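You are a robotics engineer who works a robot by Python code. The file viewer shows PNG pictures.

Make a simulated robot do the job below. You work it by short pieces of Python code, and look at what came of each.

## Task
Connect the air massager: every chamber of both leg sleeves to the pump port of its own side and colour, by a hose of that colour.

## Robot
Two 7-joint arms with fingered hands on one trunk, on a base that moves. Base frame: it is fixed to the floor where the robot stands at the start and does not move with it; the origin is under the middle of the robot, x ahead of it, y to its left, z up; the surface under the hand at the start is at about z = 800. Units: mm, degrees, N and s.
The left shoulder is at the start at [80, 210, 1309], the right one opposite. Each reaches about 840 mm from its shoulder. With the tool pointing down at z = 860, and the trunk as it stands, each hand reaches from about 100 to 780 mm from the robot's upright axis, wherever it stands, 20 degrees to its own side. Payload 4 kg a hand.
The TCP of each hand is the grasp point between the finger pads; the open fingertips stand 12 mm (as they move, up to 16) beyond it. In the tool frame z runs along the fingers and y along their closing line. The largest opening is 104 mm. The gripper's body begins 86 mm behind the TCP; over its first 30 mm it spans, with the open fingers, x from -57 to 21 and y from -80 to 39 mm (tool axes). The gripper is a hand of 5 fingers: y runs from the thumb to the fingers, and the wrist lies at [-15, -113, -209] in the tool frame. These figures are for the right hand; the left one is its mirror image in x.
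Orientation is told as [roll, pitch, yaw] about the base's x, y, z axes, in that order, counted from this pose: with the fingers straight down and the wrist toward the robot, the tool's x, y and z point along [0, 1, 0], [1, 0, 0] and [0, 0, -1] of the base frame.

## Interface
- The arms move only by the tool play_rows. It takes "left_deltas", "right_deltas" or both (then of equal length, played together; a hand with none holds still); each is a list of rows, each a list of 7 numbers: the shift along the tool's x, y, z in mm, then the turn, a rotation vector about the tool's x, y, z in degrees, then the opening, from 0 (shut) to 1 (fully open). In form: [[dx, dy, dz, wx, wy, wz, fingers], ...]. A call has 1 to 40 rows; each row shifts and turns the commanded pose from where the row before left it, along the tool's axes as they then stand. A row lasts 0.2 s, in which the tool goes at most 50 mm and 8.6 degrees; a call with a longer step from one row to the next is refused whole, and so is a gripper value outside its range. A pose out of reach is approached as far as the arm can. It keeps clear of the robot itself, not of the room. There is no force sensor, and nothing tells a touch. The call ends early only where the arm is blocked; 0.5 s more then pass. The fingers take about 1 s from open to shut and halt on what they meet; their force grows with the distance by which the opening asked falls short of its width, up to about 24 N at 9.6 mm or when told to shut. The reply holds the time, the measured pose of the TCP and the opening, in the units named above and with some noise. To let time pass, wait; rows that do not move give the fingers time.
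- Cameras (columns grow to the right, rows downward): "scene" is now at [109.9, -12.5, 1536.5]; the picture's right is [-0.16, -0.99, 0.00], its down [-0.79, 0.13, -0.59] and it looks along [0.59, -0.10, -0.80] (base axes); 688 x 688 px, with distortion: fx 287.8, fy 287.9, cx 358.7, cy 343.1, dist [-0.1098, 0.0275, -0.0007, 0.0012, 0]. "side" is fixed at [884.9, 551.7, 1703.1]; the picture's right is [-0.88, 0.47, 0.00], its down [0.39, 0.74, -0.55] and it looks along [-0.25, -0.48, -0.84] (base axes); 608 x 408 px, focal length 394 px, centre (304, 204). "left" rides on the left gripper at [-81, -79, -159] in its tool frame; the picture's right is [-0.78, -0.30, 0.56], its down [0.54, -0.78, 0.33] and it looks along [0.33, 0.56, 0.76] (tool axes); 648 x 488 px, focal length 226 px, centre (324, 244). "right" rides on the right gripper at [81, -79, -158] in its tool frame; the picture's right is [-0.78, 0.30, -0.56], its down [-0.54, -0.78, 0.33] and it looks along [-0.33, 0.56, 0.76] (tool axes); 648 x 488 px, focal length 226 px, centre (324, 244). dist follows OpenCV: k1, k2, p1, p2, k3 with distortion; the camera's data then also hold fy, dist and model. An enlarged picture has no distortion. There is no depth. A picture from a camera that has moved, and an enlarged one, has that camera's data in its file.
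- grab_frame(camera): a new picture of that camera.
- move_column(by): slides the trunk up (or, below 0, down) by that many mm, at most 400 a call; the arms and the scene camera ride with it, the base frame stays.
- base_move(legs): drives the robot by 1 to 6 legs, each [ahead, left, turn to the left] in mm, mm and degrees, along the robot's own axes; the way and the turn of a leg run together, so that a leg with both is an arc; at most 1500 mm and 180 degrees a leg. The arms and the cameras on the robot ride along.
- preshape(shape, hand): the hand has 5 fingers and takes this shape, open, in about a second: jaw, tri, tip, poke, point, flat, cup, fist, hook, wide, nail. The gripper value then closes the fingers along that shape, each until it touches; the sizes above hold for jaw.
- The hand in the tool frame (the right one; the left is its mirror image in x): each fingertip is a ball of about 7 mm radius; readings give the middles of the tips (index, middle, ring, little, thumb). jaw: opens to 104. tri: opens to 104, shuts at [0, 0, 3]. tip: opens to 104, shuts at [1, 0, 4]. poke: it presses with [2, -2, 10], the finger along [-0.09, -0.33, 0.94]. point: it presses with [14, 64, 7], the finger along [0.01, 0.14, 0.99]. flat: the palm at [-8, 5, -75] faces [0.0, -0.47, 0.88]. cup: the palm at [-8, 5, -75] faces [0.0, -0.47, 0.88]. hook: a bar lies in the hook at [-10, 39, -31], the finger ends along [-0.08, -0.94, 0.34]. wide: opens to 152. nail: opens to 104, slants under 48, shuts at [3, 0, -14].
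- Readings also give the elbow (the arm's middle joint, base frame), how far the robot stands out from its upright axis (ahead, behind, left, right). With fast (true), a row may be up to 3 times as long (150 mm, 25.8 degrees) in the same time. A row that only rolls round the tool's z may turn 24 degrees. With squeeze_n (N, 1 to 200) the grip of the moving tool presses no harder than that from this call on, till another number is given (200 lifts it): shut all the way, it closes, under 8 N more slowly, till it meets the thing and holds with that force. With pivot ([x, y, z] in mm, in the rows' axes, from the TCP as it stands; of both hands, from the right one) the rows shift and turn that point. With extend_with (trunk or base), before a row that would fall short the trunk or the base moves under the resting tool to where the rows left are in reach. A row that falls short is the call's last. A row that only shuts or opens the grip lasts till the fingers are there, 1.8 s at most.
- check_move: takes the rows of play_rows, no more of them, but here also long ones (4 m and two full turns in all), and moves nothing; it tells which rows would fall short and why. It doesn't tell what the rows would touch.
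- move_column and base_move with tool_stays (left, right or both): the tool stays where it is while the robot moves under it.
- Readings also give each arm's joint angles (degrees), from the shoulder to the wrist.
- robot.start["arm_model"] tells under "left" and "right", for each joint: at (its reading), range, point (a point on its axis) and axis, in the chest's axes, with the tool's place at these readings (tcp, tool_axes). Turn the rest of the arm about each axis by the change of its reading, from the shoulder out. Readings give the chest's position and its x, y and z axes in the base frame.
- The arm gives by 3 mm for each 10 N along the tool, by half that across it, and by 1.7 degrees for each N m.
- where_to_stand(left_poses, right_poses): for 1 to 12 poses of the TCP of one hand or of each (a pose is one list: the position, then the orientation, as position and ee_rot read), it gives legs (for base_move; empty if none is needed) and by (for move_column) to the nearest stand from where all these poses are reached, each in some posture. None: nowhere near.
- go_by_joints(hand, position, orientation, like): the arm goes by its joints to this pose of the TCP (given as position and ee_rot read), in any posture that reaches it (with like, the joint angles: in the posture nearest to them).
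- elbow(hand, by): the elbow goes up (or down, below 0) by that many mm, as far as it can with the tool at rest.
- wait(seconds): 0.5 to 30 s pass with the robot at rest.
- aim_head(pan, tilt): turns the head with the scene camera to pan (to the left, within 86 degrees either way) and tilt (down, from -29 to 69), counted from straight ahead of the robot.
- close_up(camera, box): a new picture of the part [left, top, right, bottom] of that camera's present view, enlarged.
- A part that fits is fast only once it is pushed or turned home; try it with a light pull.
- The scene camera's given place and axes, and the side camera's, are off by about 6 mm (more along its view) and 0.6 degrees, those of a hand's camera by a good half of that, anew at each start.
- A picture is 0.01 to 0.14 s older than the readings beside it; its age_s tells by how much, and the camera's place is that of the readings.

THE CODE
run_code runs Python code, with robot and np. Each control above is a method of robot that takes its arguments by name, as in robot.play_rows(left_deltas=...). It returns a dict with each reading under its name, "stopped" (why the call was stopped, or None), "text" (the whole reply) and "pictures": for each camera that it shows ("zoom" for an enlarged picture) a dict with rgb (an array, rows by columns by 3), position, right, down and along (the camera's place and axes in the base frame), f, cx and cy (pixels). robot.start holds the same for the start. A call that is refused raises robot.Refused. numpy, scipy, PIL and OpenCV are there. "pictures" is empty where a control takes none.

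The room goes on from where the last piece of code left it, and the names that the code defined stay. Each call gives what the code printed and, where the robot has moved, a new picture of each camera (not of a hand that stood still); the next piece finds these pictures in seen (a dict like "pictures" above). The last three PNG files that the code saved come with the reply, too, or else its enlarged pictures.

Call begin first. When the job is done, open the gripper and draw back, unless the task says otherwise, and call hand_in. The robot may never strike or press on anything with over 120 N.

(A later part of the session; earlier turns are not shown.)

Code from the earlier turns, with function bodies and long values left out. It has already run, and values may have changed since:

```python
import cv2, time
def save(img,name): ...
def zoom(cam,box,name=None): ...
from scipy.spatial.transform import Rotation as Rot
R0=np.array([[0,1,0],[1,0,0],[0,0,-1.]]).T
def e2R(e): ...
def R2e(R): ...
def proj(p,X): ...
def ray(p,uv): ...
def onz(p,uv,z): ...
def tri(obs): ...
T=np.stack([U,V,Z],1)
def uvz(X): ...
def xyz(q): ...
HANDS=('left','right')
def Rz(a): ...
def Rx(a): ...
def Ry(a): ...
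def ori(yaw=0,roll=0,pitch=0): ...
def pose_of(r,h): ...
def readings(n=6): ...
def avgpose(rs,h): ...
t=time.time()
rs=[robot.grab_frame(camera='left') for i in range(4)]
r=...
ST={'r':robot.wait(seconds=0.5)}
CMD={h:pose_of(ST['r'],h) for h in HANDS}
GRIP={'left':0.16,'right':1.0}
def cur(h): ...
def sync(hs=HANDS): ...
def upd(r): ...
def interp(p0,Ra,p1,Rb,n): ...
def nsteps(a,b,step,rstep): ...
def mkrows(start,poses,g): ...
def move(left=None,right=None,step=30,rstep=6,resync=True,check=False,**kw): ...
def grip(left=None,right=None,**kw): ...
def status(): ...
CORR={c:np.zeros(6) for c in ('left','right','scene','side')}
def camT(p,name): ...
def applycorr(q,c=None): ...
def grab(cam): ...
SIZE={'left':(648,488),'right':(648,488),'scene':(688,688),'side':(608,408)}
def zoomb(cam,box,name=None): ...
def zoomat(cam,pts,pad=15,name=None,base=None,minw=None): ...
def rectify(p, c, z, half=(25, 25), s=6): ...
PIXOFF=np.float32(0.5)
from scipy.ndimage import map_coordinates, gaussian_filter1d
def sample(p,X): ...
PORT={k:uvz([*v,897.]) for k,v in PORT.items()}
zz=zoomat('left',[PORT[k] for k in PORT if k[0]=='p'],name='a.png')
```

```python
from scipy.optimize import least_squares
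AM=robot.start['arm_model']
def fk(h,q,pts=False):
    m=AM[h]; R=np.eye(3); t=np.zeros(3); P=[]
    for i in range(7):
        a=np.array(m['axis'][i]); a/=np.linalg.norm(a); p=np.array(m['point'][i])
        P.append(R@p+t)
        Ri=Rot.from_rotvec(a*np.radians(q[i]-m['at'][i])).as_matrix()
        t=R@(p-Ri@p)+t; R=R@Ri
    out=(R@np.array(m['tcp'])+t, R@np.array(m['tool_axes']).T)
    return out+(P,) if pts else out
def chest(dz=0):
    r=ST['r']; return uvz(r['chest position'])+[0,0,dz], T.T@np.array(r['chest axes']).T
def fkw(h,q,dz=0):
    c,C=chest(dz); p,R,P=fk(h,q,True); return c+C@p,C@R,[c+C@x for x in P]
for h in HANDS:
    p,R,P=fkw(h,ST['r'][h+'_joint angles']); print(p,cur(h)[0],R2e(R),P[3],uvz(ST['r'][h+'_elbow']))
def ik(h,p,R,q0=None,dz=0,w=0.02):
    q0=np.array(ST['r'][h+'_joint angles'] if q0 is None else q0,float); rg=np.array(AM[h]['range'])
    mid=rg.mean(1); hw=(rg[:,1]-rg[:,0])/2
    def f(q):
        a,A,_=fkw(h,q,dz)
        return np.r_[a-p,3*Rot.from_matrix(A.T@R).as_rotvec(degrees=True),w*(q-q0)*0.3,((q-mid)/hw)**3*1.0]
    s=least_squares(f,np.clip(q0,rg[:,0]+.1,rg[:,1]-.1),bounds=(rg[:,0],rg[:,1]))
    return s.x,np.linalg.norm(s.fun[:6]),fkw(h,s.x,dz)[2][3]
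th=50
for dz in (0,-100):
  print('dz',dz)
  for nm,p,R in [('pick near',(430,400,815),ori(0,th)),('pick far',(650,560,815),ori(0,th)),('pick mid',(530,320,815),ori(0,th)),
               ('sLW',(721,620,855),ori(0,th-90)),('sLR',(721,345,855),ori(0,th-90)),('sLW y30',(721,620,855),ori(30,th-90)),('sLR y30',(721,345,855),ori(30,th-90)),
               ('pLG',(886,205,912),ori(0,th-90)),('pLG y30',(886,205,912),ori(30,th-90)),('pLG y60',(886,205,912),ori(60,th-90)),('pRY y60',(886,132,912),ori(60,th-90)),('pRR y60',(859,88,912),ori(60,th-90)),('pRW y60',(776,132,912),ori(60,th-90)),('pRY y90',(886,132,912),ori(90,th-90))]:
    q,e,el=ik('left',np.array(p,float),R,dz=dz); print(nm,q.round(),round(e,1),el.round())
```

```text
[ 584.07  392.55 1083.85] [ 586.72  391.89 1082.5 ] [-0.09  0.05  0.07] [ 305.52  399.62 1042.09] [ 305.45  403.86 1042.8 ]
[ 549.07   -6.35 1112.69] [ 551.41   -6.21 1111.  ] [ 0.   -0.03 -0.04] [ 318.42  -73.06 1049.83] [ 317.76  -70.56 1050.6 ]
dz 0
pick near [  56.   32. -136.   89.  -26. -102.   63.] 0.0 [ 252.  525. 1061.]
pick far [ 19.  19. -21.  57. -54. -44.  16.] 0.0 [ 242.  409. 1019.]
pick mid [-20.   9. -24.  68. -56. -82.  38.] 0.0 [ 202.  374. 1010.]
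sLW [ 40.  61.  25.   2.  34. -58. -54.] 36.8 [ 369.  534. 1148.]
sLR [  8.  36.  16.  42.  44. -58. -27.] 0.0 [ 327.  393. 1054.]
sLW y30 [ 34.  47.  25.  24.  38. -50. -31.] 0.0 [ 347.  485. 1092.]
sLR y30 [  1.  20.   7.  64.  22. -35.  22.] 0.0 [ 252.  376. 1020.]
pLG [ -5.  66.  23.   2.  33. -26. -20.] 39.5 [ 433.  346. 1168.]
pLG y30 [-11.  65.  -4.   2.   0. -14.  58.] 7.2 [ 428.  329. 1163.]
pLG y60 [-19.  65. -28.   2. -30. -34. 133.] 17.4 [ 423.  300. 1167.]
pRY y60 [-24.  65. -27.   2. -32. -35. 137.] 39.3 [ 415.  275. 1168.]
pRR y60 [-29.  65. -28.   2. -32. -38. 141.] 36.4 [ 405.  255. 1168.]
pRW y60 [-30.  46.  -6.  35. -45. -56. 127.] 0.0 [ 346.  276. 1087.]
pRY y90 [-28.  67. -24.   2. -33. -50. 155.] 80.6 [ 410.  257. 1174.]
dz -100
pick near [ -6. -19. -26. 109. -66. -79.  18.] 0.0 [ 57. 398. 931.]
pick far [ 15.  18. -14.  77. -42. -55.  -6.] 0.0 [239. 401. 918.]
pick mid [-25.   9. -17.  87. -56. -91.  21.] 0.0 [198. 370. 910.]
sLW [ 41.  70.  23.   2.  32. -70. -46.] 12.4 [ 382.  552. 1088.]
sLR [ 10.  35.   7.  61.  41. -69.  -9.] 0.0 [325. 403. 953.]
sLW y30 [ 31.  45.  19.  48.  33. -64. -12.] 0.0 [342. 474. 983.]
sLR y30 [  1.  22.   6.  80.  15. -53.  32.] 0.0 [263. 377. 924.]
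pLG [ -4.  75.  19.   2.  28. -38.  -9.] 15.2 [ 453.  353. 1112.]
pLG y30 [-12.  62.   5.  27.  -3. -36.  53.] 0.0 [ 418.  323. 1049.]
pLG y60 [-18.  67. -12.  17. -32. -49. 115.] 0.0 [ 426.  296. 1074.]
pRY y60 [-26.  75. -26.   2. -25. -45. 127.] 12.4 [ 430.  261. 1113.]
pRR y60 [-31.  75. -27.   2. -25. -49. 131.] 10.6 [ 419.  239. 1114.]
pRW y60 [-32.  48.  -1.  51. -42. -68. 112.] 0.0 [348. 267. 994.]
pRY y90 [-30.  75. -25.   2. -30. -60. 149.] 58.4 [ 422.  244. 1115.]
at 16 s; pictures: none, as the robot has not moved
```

```python
from scipy.signal import fftconvolve
def colourness(im,c):
    im=im.astype(float); R_,G_,B_=im[...,0],im[...,1],im[...,2]
    if c=='R': return R_-(G_+B_)/2
    if c=='G': return G_-(R_+B_)/2
    if c=='B': return B_-(R_+G_)/2
    if c=='Y': return (R_+G_)/2-B_
    if c=='W': return im.min(-1)*0.6
def findring(p,X,c,search=12,verbose=False):
    W,H=p['rgb'].shape[1],p['rgb'].shape[0]; uv=proj(p,X)
    if (X-p['position'])@p['along']<20 or not(8<uv[0]<W-8 and 8<uv[1]<H-8): return None
    s=3; half=search+16
    im=colourness(rectify(p,X,X[2],(half,half),s),c)
    g=(np.arange(30*s)+.5)/s-15; rr=np.hypot(*np.meshgrid(g,g))
    a=((rr>7)&(rr<11.5)).astype(float); b=(((rr>12.5)&(rr<15))|((rr>4.3)&(rr<5.8))).astype(float)
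    k=a/a.sum()-b/b.sum(); cc=fftconvolve(im,k,'valid')
    i,j=np.unravel_index(cc.argmax(),cc.shape)
    if cc.max()<12: return None
    C=np.array([X[0]+half-(i/s+15),X[1]+half-(j/s+15),X[2]])
    for it in range(2):
        an=np.linspace(0,2*np.pi,72,endpoint=False); rad=np.arange(9.5,14.6,0.1)
        D=np.stack([np.cos(an),np.sin(an),0*an],-1)
        pr=colourness(sample(p,C+rad[None,:,None]*D[:,None,:]),c)
        good=~np.isnan(pr).any(1); pr=np.nan_to_num(pr)
        hi=pr[:,:8].mean(1); lo=pr[:,-8:].mean(1); con=hi-lo; med=np.percentile(con[good],70) if good.any() else 0
        good&=(con>0.65*med)&(con<1.4*med)&(con>8)
        if good.sum()<25: return None
        e=9.45+0.1*np.clip((pr-lo[:,None])/np.maximum(con,1e-3)[:,None],0,1).sum(1)
        P=(C+e[:,None]*D)[good,:2]
        f=least_squares(lambda x:np.linalg.norm(P-x[:2],axis=1)-x[2],[C[0],C[1],12],loss='cauchy',f_scale=0.15)
        C[:2]=f.x[:2]
    inl=int((np.abs(f.fun)<0.35).sum())
    return dict(C=C,r=f.x[2],inl=inl,uv=proj(p,C))
for k in PORT:
    if k[0]=='p':
        o=findring(zz,PORT[k],k[2]); print(k,o and (o['C'],round(o['r'],2),o['inl']))
OBS=[]
def collect(cam,groups=('p','sL','sR'),base=None,verbose=True):
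    b=base or grab(cam); W,H=SIZE[cam]; out=[]
    for g in groups:
        ks=[k for k in PORT if k.startswith(g)]
        ks=[k for k in ks if (PORT[k]-b['position'])@b['along']>50 and 10<proj(b,PORT[k])[0]<W-10 and 10<proj(b,PORT[k])[1]<H-10]
        if not ks: continue
        z=zoomat(cam,[PORT[k] for k in ks],pad=22,base=b)
        for k in ks:
            o=findring(z,PORT[k],k[2])
            if o and o['inl']>=55 and 11.2<o['r']<12.9:
                OBS.append((cam,{a:v for a,v in z.items() if a!='rgb'},k,o['uv'],VIEW[0])); out.append(k)
    if verbose: print(cam,out)
    VIEW[0]+=1
VIEW=[0]
for c in ('left','right','scene','side'): collect(c)
r=upd(robot.move_column(by=-120,tool_stays='both')); sync(); status()
```

```text
pLW (array([858.8 , 252.21, 897.  ]), np.float64(11.97), 72)
pLB (array([804.73, 251.7 , 897.  ]), np.float64(12.01), 72)
pLY (array([778.13, 207.25, 897.  ]), np.float64(12.04), 72)
pLR (array([832.06, 207.75, 897.  ]), np.float64(12.05), 72)
pLG (array([886.02, 208.27, 897.  ]), np.float64(12.03), 72)
pRY (array([886.64, 137.16, 897.  ]), np.float64(12.07), 72)
pRB (array([832.74, 136.65, 897.  ]), np.float64(12.04), 72)
pRW (array([778.86, 136.13, 897.  ]), np.float64(12.03), 72)
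pRR (array([860.06,  92.71, 897.  ]), np.float64(12.06), 72)
pRG (array([806.15,  92.23, 897.  ]), np.float64(12.02), 72)
left ['pLW', 'pLB', 'pLY', 'pLR', 'pLG', 'pRY', 'pRB', 'pRW', 'pRR', 'pRG', 'sLR', 'sLY', 'sLG', 'sLB', 'sRR']
right ['pLW', 'pLB', 'pLY', 'pLR', 'pLG', 'pRY', 'pRB', 'pRW', 'pRR', 'pRG', 'sLR', 'sLY', 'sRR', 'sRY', 'sRG']
scene ['pLW', 'pLB', 'pLY', 'pLR', 'pLG', 'pRY', 'pRB', 'pRW', 'pRR', 'pRG', 'sLR', 'sLY', 'sLG', 'sLB', 'sRR', 'sRY', 'sRG', 'sRB']
side ['pLW', 'pLB', 'pLY', 'pLR', 'pLG', 'pRY', 'pRB', 'pRW', 'pRR', 'pRG', 'sLR', 'sLY', 'sLG', 'sLB', 'sLW', 'sRR', 'sRY', 'sRG', 'sRB', 'sRW']
left [ 587.    391.98 1082.9 ] rpy [-0.1  0.1  0. ] w 16.9 q [36.0, 63.7, -36.0, 108.1, 40.1, -115.5, 27.5] elbow [ 375.87  540.19 1045.9 ]
right [ 551.69   -6.12 1111.6 ] rpy [-0.1  0.1  0. ] w 103.9 q [37.9, 78.2, -46.6, 112.9, 56.3, -115.5, 49.0] elbow [ 388.9  -234.82 1112.2 ]
chest [  92.23  168.23 1190.4 ] t 21.3
at 21 s; pictures: scene, side, 051_zoom.png, 052_zoom.png, 053_zoom.png
```

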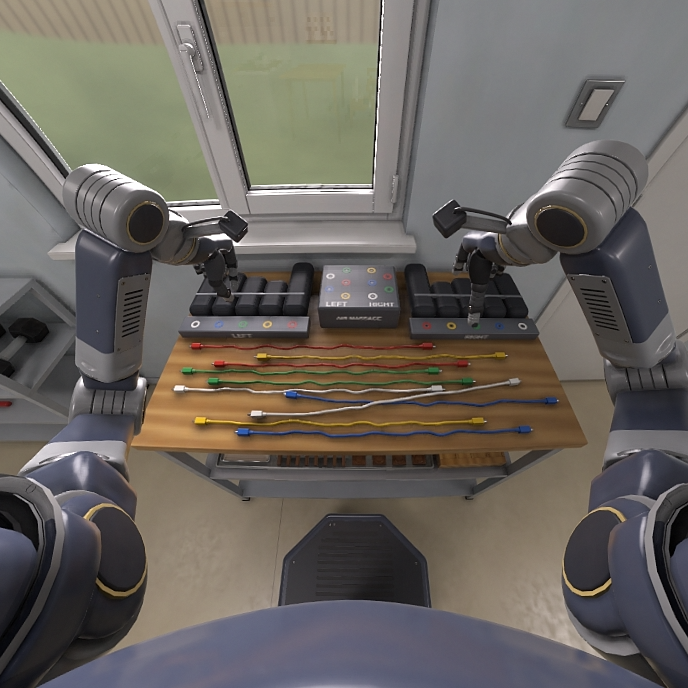

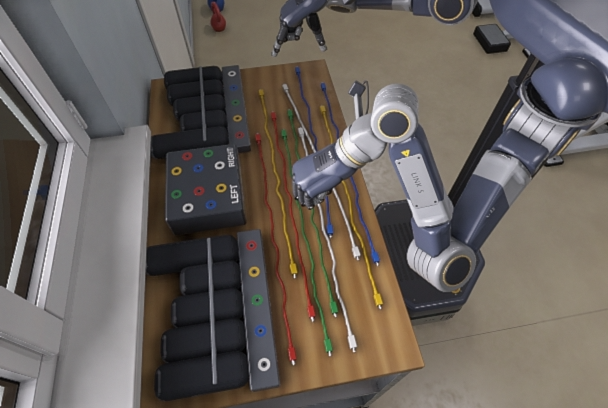

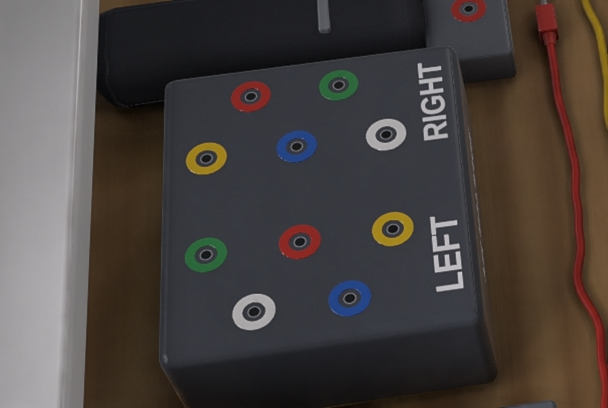

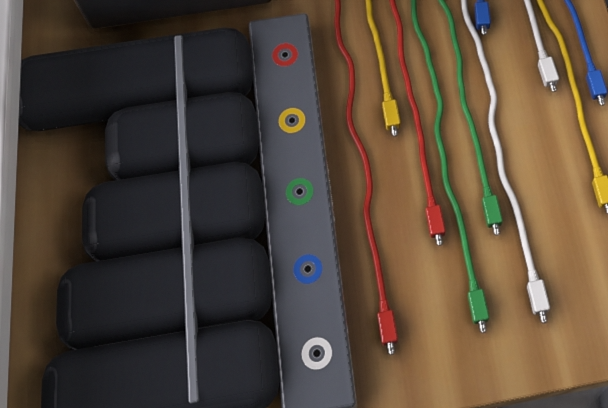

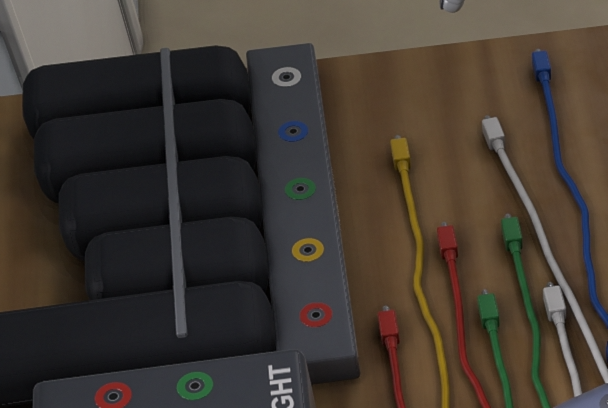

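```python
VC=167.
def mir(p,yaw,roll,pitch=0): return (np.array([p[0],2*VC-p[1],p[2]],float),ori(-yaw,-roll,pitch))
def both(p,yaw,roll,pitch=0,**kw): return move(left=(p,ori(yaw,roll,pitch)),right=mir(p,yaw,roll,pitch),**kw)
grip(left=0.16,right=0.16)
collect('scene')
for p,y,ro,pi in [((680,380,1010),0,0,0),((720,400,990),20,-40,0),((780,300,1020),40,-40,0)]:
    both(p,y,ro,pi); status()
    collect('left');collect('right')
```

```text
scene ['pLW', 'pLB', 'pLY', 'pLR', 'pLG', 'pRY', 'pRB', 'pRW', 'pRR', 'pRG', 'sLR', 'sLY', 'sLG', 'sLB', 'sLW', 'sRR', 'sRY', 'sRG', 'sRB', 'sRW']
off target right [-0.71 -2.04  2.7 ] 0.1
[]
left [ 679.26  381.16 1008.2 ] rpy [-0.1  0.1  0. ] w 16.9 q [35.3, 61.6, -49.0, 90.2, 35.6, -92.7, 25.9] elbow [ 371.52  538.67 1040.6 ]
right [ 679.29  -48.04 1012.7 ] rpy [-0.1  0.1  0. ] w 16.8 q [43.0, 73.2, -64.9, 90.1, 49.0, -84.2, 35.6] elbow [ 366.02 -249.19 1096.3 ]
chest [  93.2   166.87 1190.5 ] t 25.9
left ['pLW', 'pLB', 'pLY', 'pLR', 'pLG', 'pRY', 'pRB', 'pRW', 'pRR', 'pRG', 'sLR', 'sLY', 'sLW']
right ['pLW', 'pLB', 'pLY', 'pLR', 'pLG', 'pRY', 'pRB', 'pRW', 'pRR', 'pRG', 'sRR', 'sRY', 'sRW']
left [719.59 398.78 991.6 ] rpy [-39.9  -0.1  19.7] w 16.9 q [39.7, 45.5, -33.9, 86.1, 43.8, -72.5, 37.7] elbow [318.24 514.32 967.  ]
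right [720.97 -64.36 989.8 ] rpy [ 40.2  -0.1 -19.7] w 16.8 q [50.7, 52.9, -53.6, 85.8, 53.0, -63.1, 45.5] elbow [ 301.87 -230.71  996.2 ]
chest [  93.89  166.67 1188.7 ] t 28.1
left ['pLW', 'pLB', 'pLY', 'pLR', 'pLG', 'pRY', 'pRB', 'pRW', 'pRR', 'pRG', 'sLR', 'sRR']
right ['pLW', 'pLB', 'pLY', 'pLR', 'pLG', 'pRY', 'pRB', 'pRW', 'pRR', 'pRG', 'sLR', 'sRR']
off target left [ 1.72  2.36 -2.6 ] 0.4
[]
off target right [ 0.07 -4.19  0.  ] 0.4
[]
left [ 781.72  302.36 1017.4 ] rpy [-39.9   0.   40.4] w 16.9 q [18.3, 53.0, -37.6, 81.2, 13.1, -74.2, 77.9] elbow [383.31 462.59 997.2 ]
right [ 780.07   29.81 1020.  ] rpy [ 40.1   0.3 -40.3] w 16.8 q [27.5, 60.9, -54.8, 81.6, 23.1, -71.3, 88.3] elbow [ 390.1  -175.75 1035.  ]
chest [  93.54  166.14 1189.1 ] t 30.1
left ['pLW', 'pLB', 'pLY', 'pLR', 'pLG', 'pRY', 'pRB', 'pRW', 'pRR', 'pRG', 'sLR']
right ['pLW', 'pLB', 'pLY', 'pLR', 'pLG', 'pRY', 'pRB', 'pRW', 'pRR', 'pRG', 'sRR']
at 30 s; pictures: scene, right, left, side, 080_zoom.png, 082_zoom.png, 083_zoom.png
```

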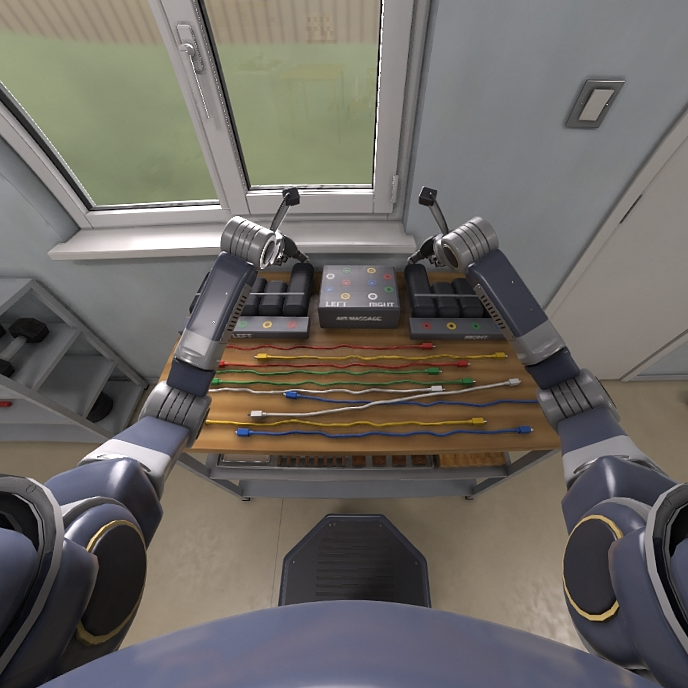

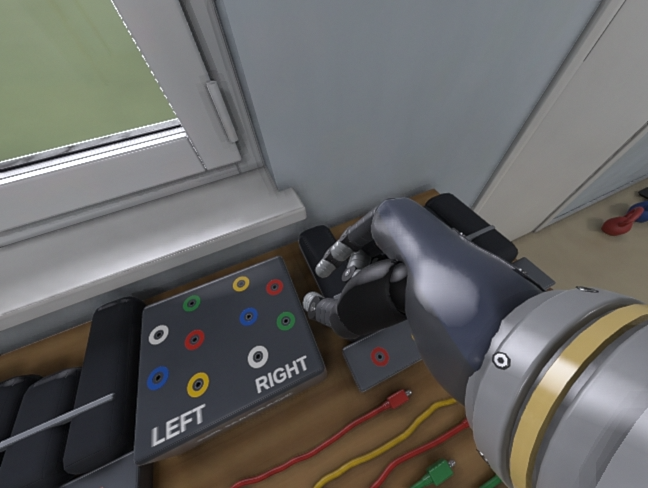

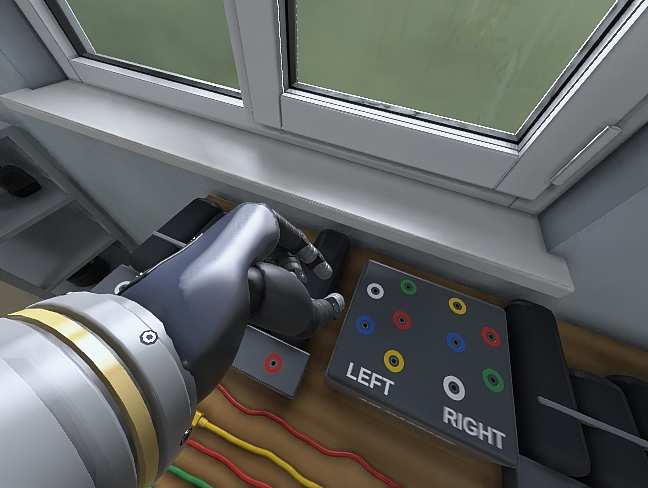

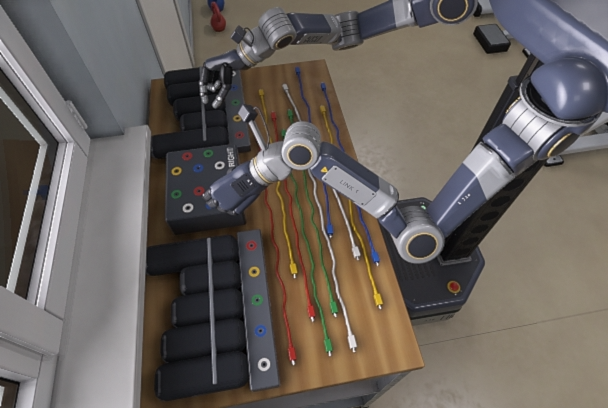

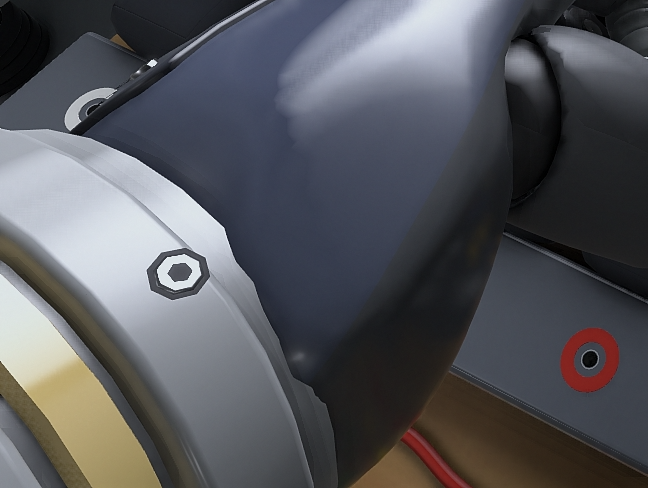

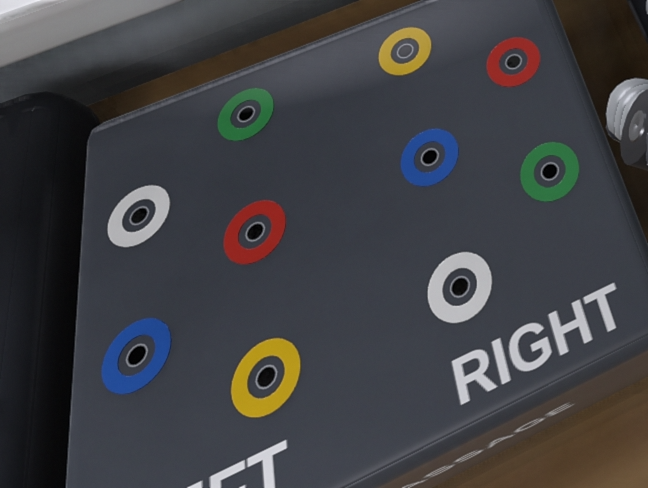

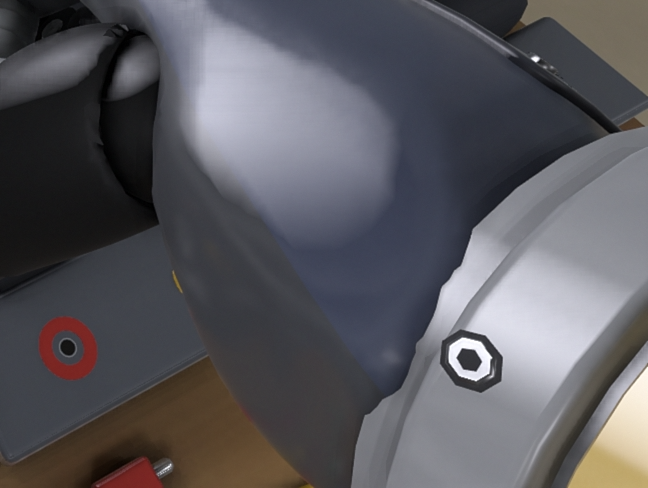

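```python
for p,y,ro,pi in [((740,520,960),20,-35,0),((680,600,960),0,-10,0),((640,480,960),0,30,0),((700,330,1000),-25,0,0),((640,330,1000),-10,-20,20)]:
    both(p,y,ro,pi); print(uvz(ST['r']['left_elbow']),uvz(ST['r']['right_elbow']))
    collect('left');collect('right')
def bundle(obs,perview=True):
    cams=['left','right','scene','side']; ks=list(PORT); views=sorted({o[4] for o in obs})
    def unpack(x):
        C={c:x[6*i:6*i+6] for i,c in enumerate(cams)}; P={k:x[24+3*i:27+3*i] for i,k in enumerate(ks)}
        n=24+3*len(ks); D={v:x[n+6*i:n+6*i+6] for i,v in enumerate(views)} if perview else {v:np.zeros(6) for v in views}
        return C,P,D
    groups={}
    for cam,z,k,uv,v in obs: groups.setdefault((v,z['cx'],z['cy']),[cam,z,[],[],v]); g=groups[(v,z['cx'],z['cy'])]; g[2].append(k); g[3].append(uv)
    def f(x):
        C,P,D=unpack(x); res=[]
        for cam,z,kk,uvs,v in groups.values():
            q=applycorr(z,C[cam]+D[v]); X=np.array([P[k] for k in kk]); d=(X-q['position'])@q['along']
            res.append(((proj(q,X)-np.array(uvs))*d[:,None]/q['f']).ravel()/(0.1 if cam in HANDS else 0.25))
        for c in cams: res.append(C[c]/np.array([5,5,5,.5,.5,.5]))
        if perview:
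            for v in views: res.append(D[v]/np.array([.25,.25,.25,.05,.05,.05]))
        return np.concatenate(res)
    x0=np.r_[np.concatenate([CORR[c] for c in cams]),np.concatenate([PORT[k] for k in ks]),np.zeros(6*len(views) if perview else 0)]
    s=least_squares(f,x0,loss='soft_l1',x_scale='jac',max_nfev=30)
    return unpack(s.x),s
t=time.time(); (C,P,D),s=bundle(OBS); print(time.time()-t,np.sqrt(np.mean(s.fun**2)))
print(C); 
for k in P: print(k,P[k])
for v in D: print(v,D[v])
```

```text
off target left [-0.19 -2.24  2.6 ] 0.2
[]
off target right [ 2.53  7.1  -2.1 ] 0.4
[]
[322.08 544.9  995.1 ] [ 306.68 -250.38 1016.5 ]
left ['pLW', 'pLB', 'pLY', 'pLR', 'pLG', 'pRY', 'pRB', 'sLR', 'sLY', 'sLG']
right ['pLG', 'pRY', 'pRB', 'pRW', 'pRR', 'pRG', 'sRR', 'sRY', 'sRG']
off target right [-4.51 -3.98  2.1 ] 0.4
[]
[ 308.85  588.54 1026.5 ] [ 284.44 -289.05 1058.4 ]
left ['sLR', 'sLY', 'sLG', 'sLB']
right ['pRB', 'pRG', 'sRR', 'sRY', 'sRG', 'sRB', 'sRW']
[ 318.95  561.02 1004.3 ] [ 328.66 -266.9  1072.1 ]
left ['sLR', 'sLY', 'sLG', 'sLB', 'sLW']
right ['sRR', 'sRY', 'sRG', 'sRB', 'sRW']
[ 388.08  515.87 1036.8 ] [ 385.69 -219.77 1081.9 ]
left ['pLW', 'pLB', 'pLY', 'pLR', 'pLG', 'pRY', 'pRB', 'pRW', 'pRR', 'pRG', 'sLR', 'sLY', 'sLG', 'sLB', 'sLW', 'sRR', 'sRY']
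right ['pLW', 'pLB', 'pLY', 'pLR', 'pLG', 'pRY', 'pRB', 'pRW', 'pRR', 'pRG', 'sLR', 'sLY', 'sRR', 'sRY', 'sRG', 'sRB', 'sRW']
[ 386.98  508.89 1037.5 ] [ 384.59 -222.86 1073.9 ]
left ['pLW', 'pLB', 'pLY', 'pLR', 'pLG', 'pRY', 'pRB', 'pRW', 'pRR', 'pRG', 'sRR', 'sRY', 'sRG', 'sRB']
right ['pLW', 'pLB', 'pLY', 'pLR', 'pLG', 'pRY', 'pRB', 'pRW', 'pRR', 'pRG', 'sLR', 'sLY', 'sLG', 'sLB']
27.51655149459839 4.147139647505811
{'left': array([-0.83,  0.46, -3.78,  0.  ,  0.02,  0.14]), 'right': array([-2.34,  0.16, -7.81, -0.03, -0.11, -0.24]), 'scene': array([-0.45, -3.67, -0.51,  0.31,  0.08, -0.3 ]), 'side': array([-0.83,  0.74,  7.07, -0.1 , -0.03, -0.35])}
pLW [861.64 249.48 894.56]
pLB [806.41 249.21 894.52]
pLY [779.68 203.71 893.63]
pLR [834.8  203.99 893.73]
pLG [890.15 204.35 893.52]
pRY [891.42 131.11 892.5 ]
pRB [836.05 130.76 892.67]
pRW [780.69 130.47 892.75]
pRR [863.64  85.45 892.49]
pRG [809.02  84.96 892.04]
sLR [722.72 347.71 842.11]
sRR [725.05 -18.8  837.17]
sLY [721.99 416.18 843.01]
sRY [726.3  -88.35 836.47]
sLG [722.16 483.96 842.58]
sRG [ 726.8  -157.17  837.23]
sLB [721.84 552.25 843.11]
sRB [ 727.8  -226.01  837.23]
sLW [723.44 622.9  840.65]
sRW [ 728.26 -293.89  838.1 ]
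0 [-0.29  0.32 -2.47  0.01  0.02  0.08]
1 [ 0.3  -0.25  0.92 -0.    0.28  0.06]
2 [ 0.01  0.19  0.06 -0.04  0.06 -0.06]
3 [-0.15 -0.04  0.05 -0.09 -0.02 -0.13]
4 [-0.24 -0.12 -0.08  0.02  0.03 -0.08]
5 [-0.89  0.53 -3.2  -0.02 -0.06  0.14]
6 [ 0.26  0.04  1.22 -0.04  0.09 -0.05]
7 [ 0.47  0.28 -2.12 -0.03  0.33  0.07]
8 [-1.05  1.13  1.21 -0.23  0.02 -0.06]
9 [-2.25 -0.41 -3.67  0.02 -0.11  0.04]
10 [-0.19  2.28  0.49 -0.37  0.06 -0.11]
11 [ 1.35  1.2  -3.09 -0.3   0.33 -0.2 ]
12 [-2.75  1.36  2.21 -0.43  0.03  0.08]
13 [ 1.49 -1.   -1.39  0.23  0.71 -0.18]
14 [-3.42 -1.3   3.22 -0.05  0.01  0.  ]
15 [-2.2   0.23 -0.68 -0.07 -0.25  0.01]
16 [ 2.67 -0.44 -0.09  0.08  0.72  0.04]
17 [-0.68  0.64 -4.47  0.01  0.    0.13]
18 [-0.12 -1.65  1.97  0.19  0.08  0.2 ]
19 [-0.24  0.89 -2.23  0.01  0.25  0.21]
20 [-3.87 -0.63  1.98 -0.24  0.33 -0.1 ]
at 42 s; pictures: scene, right, left, side, 119_zoom.png, 120_zoom.png, 121_zoom.png
```

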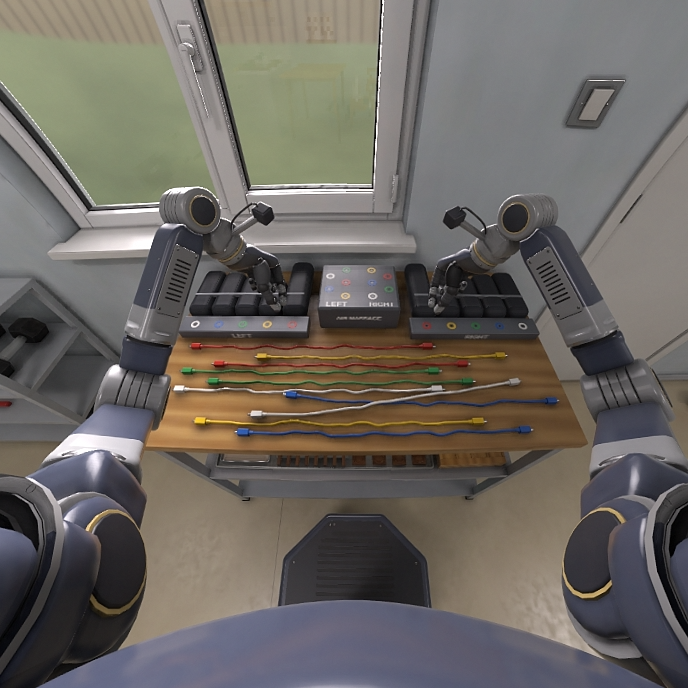

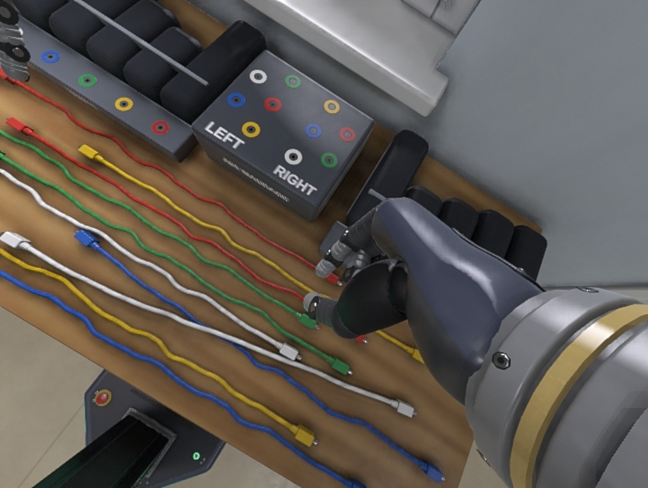

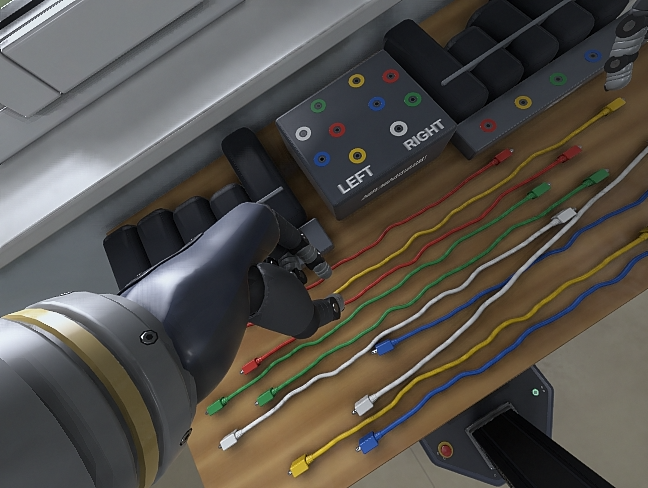

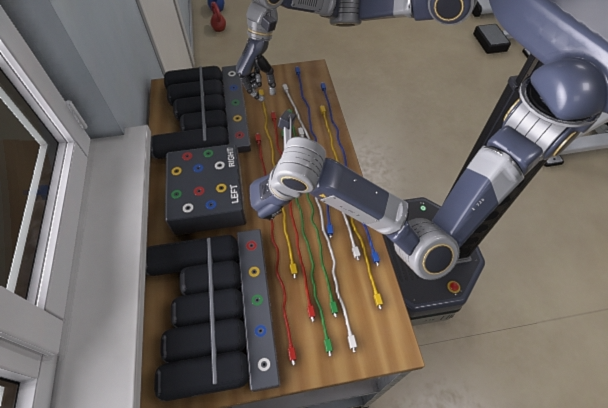

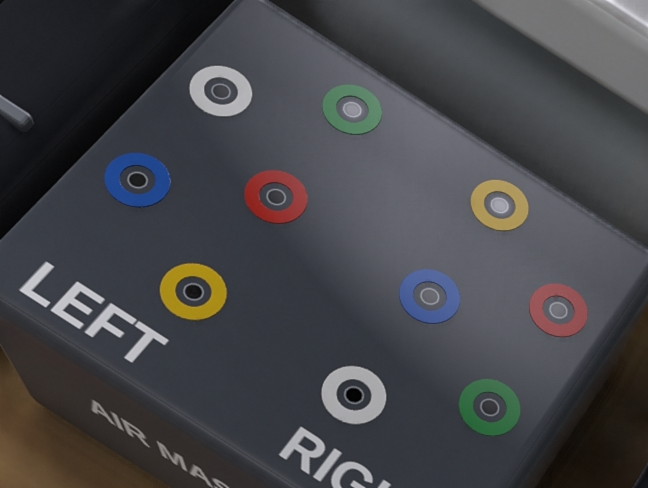

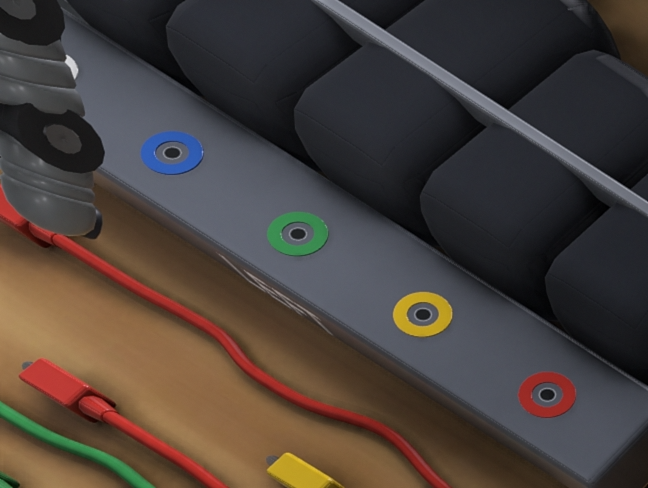

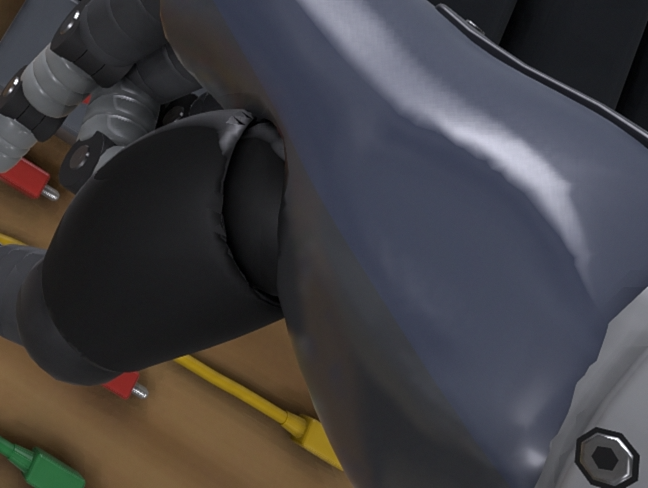

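```python
from scipy.sparse import lil_matrix
def bundle2(obs,sv=(3,.5),intr=True,x0=None,nfev=60):
    cams=['left','right','scene','side']; ks=list(PORT); views=sorted({o[4] for o in obs})
    ci=np.array([cams.index(o[0]) for o in obs]); ki=np.array([ks.index(o[2]) for o in obs]); vi=np.array([views.index(o[4]) for o in obs])
    M0=np.array([o[1]['M0'] for o in obs]); p0=np.array([o[1]['p0'] for o in obs])
    xy=np.array([[(o[3][0]-o[1]['cx'])/o[1]['f'],(o[3][1]-o[1]['cy'])/o[1]['f']] for o in obs])
    sig=np.where(ci<2,0.1,0.25); nC=4*8; nP=3*len(ks)
    def un(x): return x[:nC].reshape(4,8),x[nC:nC+nP].reshape(-1,3),x[nC+nP:].reshape(-1,6)
    def rr(x):
        C,P,D=un(x); c=C[ci,:6]+D[vi]
        d=np.einsum('nji,nj->ni',M0,P[ki]-p0)-c[:,:3]
        d=Rot.from_rotvec(np.radians(c[:,3:])).inv().apply(d)
        q=d[:,:2]/d[:,2:]; r2=(q**2).sum(1,keepdims=True)
        return (q*(1+C[ci,6:7]/100+C[ci,7:8]/100*r2)-xy)*d[:,2:]
    def f(x):
        C,P,D=un(x)
        return np.r_[(rr(x)/sig[:,None]).ravel(),(C/np.array([5,5,5,.6,.6,.6]+([3,1] if intr else [1e-3,1e-3]))).ravel(),(D/np.array([sv[0]]*3+[sv[1]]*3)).ravel()]
    if x0 is None: x0=np.r_[np.zeros(nC),np.concatenate([PORT[k] for k in ks]),np.zeros(6*len(views))]
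    s=least_squares(f,x0,method='lm'); s=least_squares(f,s.x,loss='cauchy',f_scale=2,x_scale='jac',max_nfev=nfev)
    C,P,D=un(s.x); e=np.linalg.norm(rr(s.x),axis=1)
    print('median err',np.median(e),'max',e.max())
    for i,c in enumerate(cams): print(c,C[i])
    for i,v in enumerate(views): print(v,cams[ci[vi==i][0]],D[i],np.median(e[vi==i]).round(2))
    return {c:C[i] for i,c in enumerate(cams)},{k:P[i] for i,k in enumerate(ks)},D
t=time.time(); C,P,D=bundle2(OBS); print(time.time()-t)
for k in P: print(k,P[k])
```

```text
median err 0.01339213695246174 max 0.09859947473670126
left [-0.37 -0.68 -2.91  0.11  0.14  0.3  -0.02 -0.01]
right [-1.46  1.79  0.54 -0.03  0.45 -0.14 -0.02 -0.01]
scene [ 1.07 -3.69 -0.14  0.13  0.23 -0.32 -0.19  0.01]
side [-1.27  0.85 -0.8  -0.23 -0.12 -0.14 -0.29  0.05]
0 left [ 0.7   0.07 -1.15 -0.04 -0.02 -0.01] 0.01
1 right [ 0.45 -0.12 -1.36 -0.03 -0.04 -0.01] 0.01
2 scene [ 0.68 -0.67 -0.1   0.04  0.06 -0.11] 0.06
3 side [-0.45  0.3  -0.29 -0.16 -0.08 -0.09] 0.02
4 scene [-0.29 -0.52  0.05  0.04  0.1  -0.1 ] 0.03
5 left [ 0.07 -0.04  0.06 -0.02  0.01  0.  ] 0.01
6 right [-1.01  0.45  0.28  0.05  0.12 -0.05] 0.01
7 left [0.95 0.88 0.68 0.03 0.07 0.08] 0.01
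8 right [ 0.49  0.73  0.36  0.09 -0.   -0.03] 0.01
9 left [-0.54 -0.2  -0.23  0.04  0.09  0.07] 0.01
10 right [-0.09  0.3  -0.39  0.02 -0.02 -0.02] 0.01
11 left [-0.36  0.46 -0.43 -0.08 -0.04  0.04] 0.01
12 right [-0.13  0.05  0.68 -0.13 -0.02 -0.03] 0.01
13 left [-0.61 -0.29 -0.06  0.1   0.02 -0.02] 0.0
14 right [-0.02  0.24  0.18 -0.04  0.01 -0.07] 0.0
15 left [-0.19 -0.57 -0.18  0.05 -0.03 -0.05] 0.01
16 right [ 0.65 -0.88 -0.36 -0.01  0.18  0.05] 0.01
17 left [-0.37 -0.32  0.19 -0.03  0.01  0.05] 0.01
18 right [-0.77 -0.07  0.58  0.02  0.    0.06] 0.01
19 left [ 0.24 -0.22  0.12  0.02 -0.    0.03] 0.01
20 right [-0.12 -0.07  0.18  0.    0.07 -0.01] 0.01
0.9357354640960693
pLW [870.61 246.11 884.96]
pLB [814.42 245.82 884.88]
pLY [786.57 199.55 884.73]
pLR [842.73 199.83 884.76]
pLG [898.89 200.1  884.76]
pRY [899.26 125.89 884.6 ]
pRB [843.11 125.62 884.6 ]
pRW [786.97 125.35 884.63]
pRR [871.42  79.61 884.48]
pRG [815.25  79.34 884.48]
sLR [729.92 346.09 829.87]
sRR [730.65 -25.3  829.05]
sLY [729.84 416.28 830.03]
sRY [731.61 -95.51 828.89]
sLG [729.76 486.47 830.2 ]
sRG [ 732.57 -165.75  828.72]
sLB [729.67 556.64 830.39]
sRB [ 733.51 -235.98  828.61]
sLW [729.59 626.75 830.66]
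sRW [ 734.45 -306.23  828.5 ]
at 42 s; pictures: none, as the robot has not moved
```

```python
C,P,D=bundle2(OBS,sv=(.45,.07),intr=False)
for k in P: print(k,P[k])
for c in C: CORR[c]=C[c][:6].copy()
PORT.update(P)
```

```text
median err 0.01987171801491192 max 0.11265586306136459
left [-0.84 -0.92 -3.23  0.08  0.21  0.32 -0.    0.  ]
right [-1.36  1.63  0.1  -0.08  0.5  -0.18  0.    0.  ]
scene [ 0.67 -4.7  -2.54  0.13  0.36 -0.44 -0.    0.  ]
side [-2.17  2.55 -4.4  -0.29 -0.17 -0.25 -0.   -0.  ]
0 left [ 0.37  0.17 -1.09 -0.04  0.01 -0.02] 0.02
1 right [ 0.51 -0.08 -1.66 -0.01 -0.06  0.01] 0.02
2 scene [ 0.1  -0.04 -0.16  0.01  0.   -0.  ] 0.07
3 side [-0.02  0.02 -0.03 -0.   -0.   -0.  ] 0.03
4 scene [-0.09  0.01  0.13 -0.01  0.   -0.  ] 0.04
5 left [ 0.05  0.09  0.11 -0.01  0.01 -0.01] 0.01
6 right [-0.44  0.16  0.23  0.01  0.03 -0.06] 0.03
7 left [ 1.17  0.62  0.64 -0.02  0.03  0.05] 0.02
8 right [ 0.3   0.21  0.1   0.05  0.01 -0.01] 0.02
9 left [-0.13 -0.3  -0.19  0.02  0.03  0.03] 0.02
10 right [-0.24 -0.1  -0.3   0.01 -0.03 -0.  ] 0.02
11 left [-0.28  0.48 -0.13 -0.11 -0.05 -0.01] 0.02
12 right [-0.22  0.06  0.31 -0.07  0.   -0.01] 0.02
13 left [-0.34 -0.37  0.    0.05 -0.03 -0.03] 0.02
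14 right [ 0.17  0.37 -0.1  -0.02 -0.   -0.05] 0.01
15 left [-0.15 -0.41  0.05  0.05 -0.01 -0.02] 0.01
16 right [ 1.3  -0.48 -0.24  0.02  0.09  0.02] 0.02
17 left [-0.3  -0.04  0.16  0.    0.01  0.01] 0.02
18 right [-0.53 -0.09  0.47  0.01 -0.06  0.08] 0.02
19 left [ 0.31 -0.09 -0.02  0.02  0.01  0.01] 0.01
20 right [-0.07 -0.07 -0.   -0.01  0.02  0.02] 0.01
pLW [870.61 246.02 884.97]
pLB [814.38 245.75 884.95]
pLY [786.5  199.46 884.87]
pLR [842.7  199.72 884.83]
pLG [898.91 199.98 884.77]
pRY [899.25 125.71 884.67]
pRB [843.07 125.46 884.73]
pRW [786.89 125.19 884.81]
pRR [871.39  79.41 884.61]
pRG [815.18  79.15 884.67]
sLR [729.77 346.06 829.9 ]
sRR [730.44 -25.6  829.37]
sLY [729.71 416.28 830.02]
sRY [731.39 -95.85 829.26]
sLG [729.64 486.5  830.15]
sRG [ 732.33 -166.13  829.14]
sLB [729.56 556.71 830.29]
sRB [ 733.26 -236.39  829.08]
sLW [729.54 626.94 830.43]
sRW [ 734.22 -306.7   828.98]
at 42 s; pictures: none, as the robot has not moved
```

```python
bl=grab('left'); br=grab('right'); bs=grab('scene')
X=onz(bl,(384,348),808); print(X)
zl=zoomat('left',X,name='a.png',base=bl); zr=zoomat('right',X,name='b.png',base=br); zs=zoomat('scene',X,name='c.png',base=bs)
```

```text
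[525.09 324.39 808.  ]
at 42 s; pictures: a.png, b.png, c.png
```

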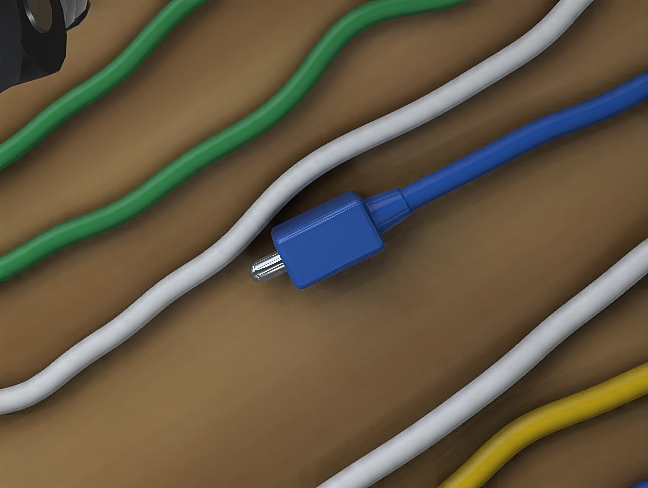

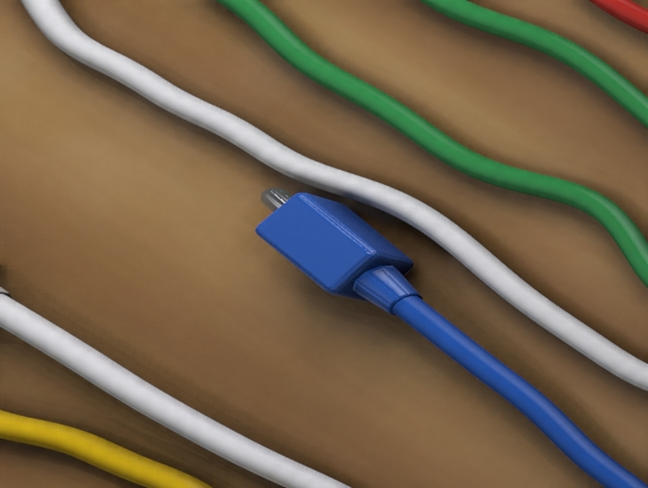

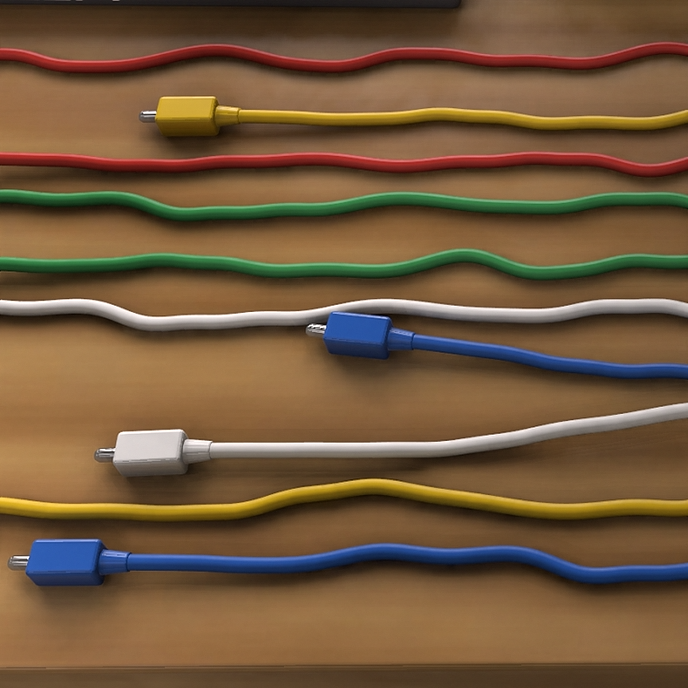

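```python
pts=[((273,245),(299,192)),((362,201),(375,254)),((385,249),(331,295)),((300,291),(255,233)),((251,271),(265,193)),((408,199),(410,305)),((357,189),(414,264))]
Q=[]
for a,b in pts:
    X,e=tri([(zl,a),(zr,b)]); Q.append(X); print(X,np.round(e,2))
print(np.linalg.norm(Q[0]-Q[1]),np.linalg.norm(Q[1]-Q[2]),np.linalg.norm(Q[2]-Q[3]),np.linalg.norm(Q[3]-Q[0]))
def topmap(z=808,half=(190,560),c=(570,160),s=1.6,name='a.png'):
    b=grab('scene'); ims=[]
    for vv in (c[1]+half[1]/2,c[1]-half[1]/2):
        cs=[(c[0]+a*half[0],vv+bb*half[1]/2,z) for a in (-1,1) for bb in (-1,1)]
        p=zoomat('scene',np.array(cs),pad=2,base=b); ims.append(rectify(p,(c[0],vv),z,(half[0],half[1]/2),s))
    im=np.ascontiguousarray(np.concatenate(ims,1))
    for v in range(-400,750,100):
        x=int((c[1]+half[1]-v)*s); cv2.line(im,(x,0),(x,8),(255,255,0),1); cv2.putText(im,str(v),(x-12,20),0,.4,(255,255,0),1)
    for u in range(400,1000,50):
        y=int((c[0]+half[0]-u)*s); cv2.line(im,(0,y),(8,y),(255,255,0),1); cv2.putText(im,str(u),(10,y+4),0,.4,(255,255,0),1)
    save(im,name); return im
im=topmap()
```

```text
[532.37 335.72 811.03] [0.09 0.09]
[530.08 309.84 812.52] [0.1 0.1]
[516.95 311.62 811.17] [0.16 0.16]
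[519.49 336.13 811.16] [0.12 0.12]
[528.11 344.56 807.35] [0.85 0.85]
[522.94 299.32 806.07] [0.14 0.14]
[530.46 309.14 801.55] [0.03 0.03]
26.0215858334043 13.321155887113026 24.640325452729524 12.887874535045233
at 42 s; pictures: a.png
```

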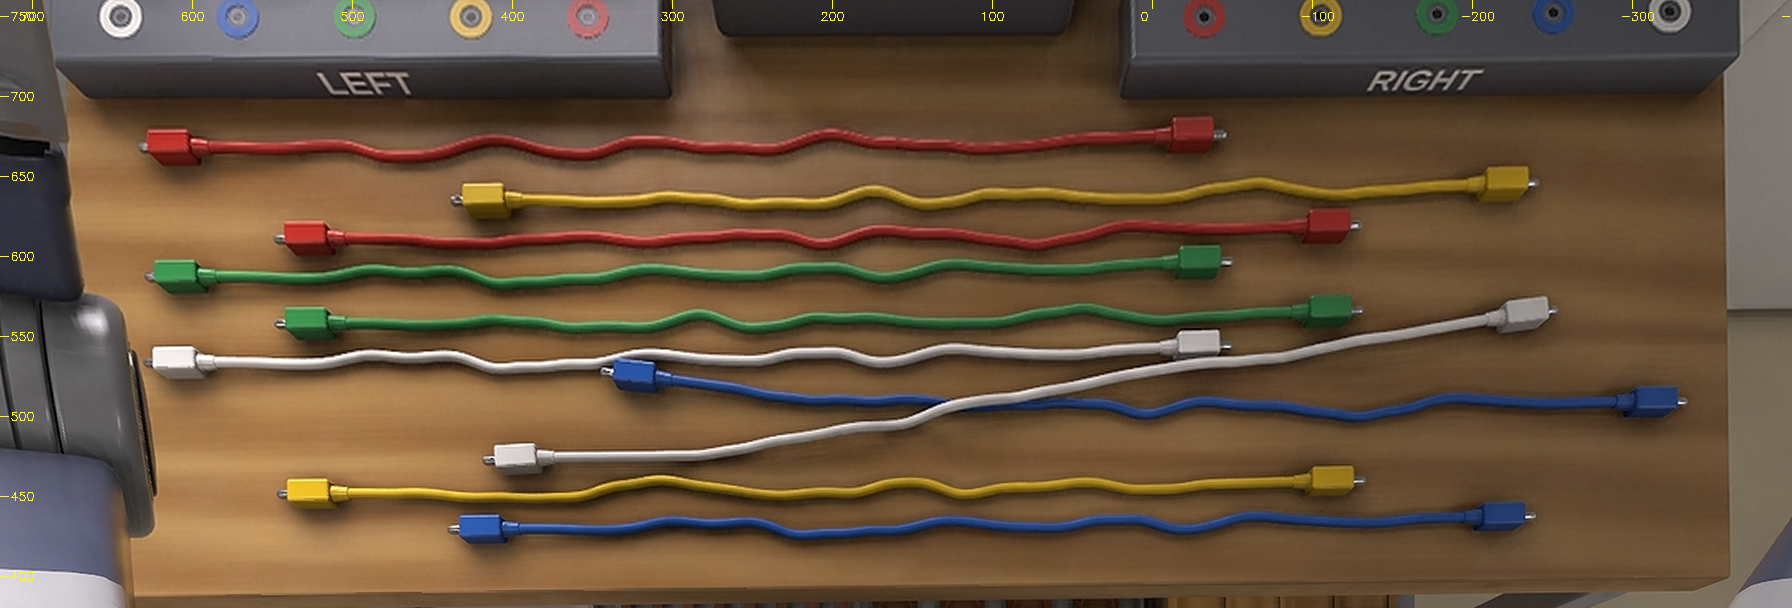

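```python
r=move(left=((540,240,1080),ori(0,-90,-40)),right=((600,-150,1020),ori(0,0)),check=True); print(r['text'])
r=move(left=((540,240,1080),ori(0,-90,-40)),right=((600,-150,1020),ori(0,0))); status()
def rect_plane(p,o,ex,ey,xr,yr,s=5,grid=20,name=None):
    xs=xr[0]+(np.arange(int((xr[1]-xr[0])*s))+.5)/s; ys=yr[0]+(np.arange(int((yr[1]-yr[0])*s))+.5)/s
    X=o+xs[None,:,None]*ex+ys[:,None,None]*ey
    m=(proj(p,X)-PIXOFF).astype(np.float32); im=cv2.remap(p['rgb'],m[...,0],m[...,1],cv2.INTER_CUBIC)
    if grid:
        for x in range(int(np.ceil(xr[0]/grid))*grid,int(xr[1]),grid):
            cv2.putText(im,str(x),(int((x-xr[0])*s)-8,12),0,.4,(255,255,0),1)
            for y in range(int(np.ceil(yr[0]/grid))*grid,int(yr[1]),grid):
                cv2.drawMarker(im,(int((x-xr[0])*s),int((y-yr[0])*s)),(0,255,255),cv2.MARKER_CROSS,5,1)
                cv2.putText(im,str(y),(2,int((y-yr[0])*s)+4),0,.4,(255,255,0),1)
    if name: save(im,name)
    return im
p,R=cur('left')
z=zoomat('scene',np.array([p+R@[0,y,zz] for y in (-80,70) for zz in (-130,15)]),pad=2)
rect_plane(z,p,R[:,1],R[:,2],(-90,80),(-140,20),name='a.png')
z=zoomat('side',np.array([p+R@[0,y,zz] for y in (-80,70) for zz in (-160,15)]),pad=5,name='b.png')
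```

```text
every row is in reach
left fingertips at the last pose, as now bent (base frame): [[597.0, 54.0, 1091.0], [604.0, 105.0, 1071.0], [615.0, 111.0, 1057.0], [622.0, 114.0, 1048.0], [575.0, 62.0, 1071.0]]
right fingertips at the last pose, as now bent (base frame): [[538.0, -331.0, 1017.0], [517.0, -334.0, 1068.0], [509.0, -348.0, 1076.0], [505.0, -360.0, 1083.0], [507.0, -321.0, 1018.0]]
off target right [-2.37  0.88  2.1 ] 0.4
[]
left [ 538.4   238.66 1080.7 ] rpy [-89.9 -40.2  -0.2] w 16.9 q [29.5, 7.7, -17.0, 99.9, 110.6, -67.4, -24.2] elbow [187.01 393.66 889.6 ]
right [ 597.63 -149.12 1022.1 ] rpy [ 0.2  0.3 -0.2] w 16.8 q [63.4, 66.2, -58.2, 103.6, 54.4, -90.6, 22.5] elbow [ 276.99 -291.68 1056.8 ]
chest [  91.17  166.95 1189.3 ] t 46.3
at 46 s; pictures: scene, right, left, side, a.png, b.png
```

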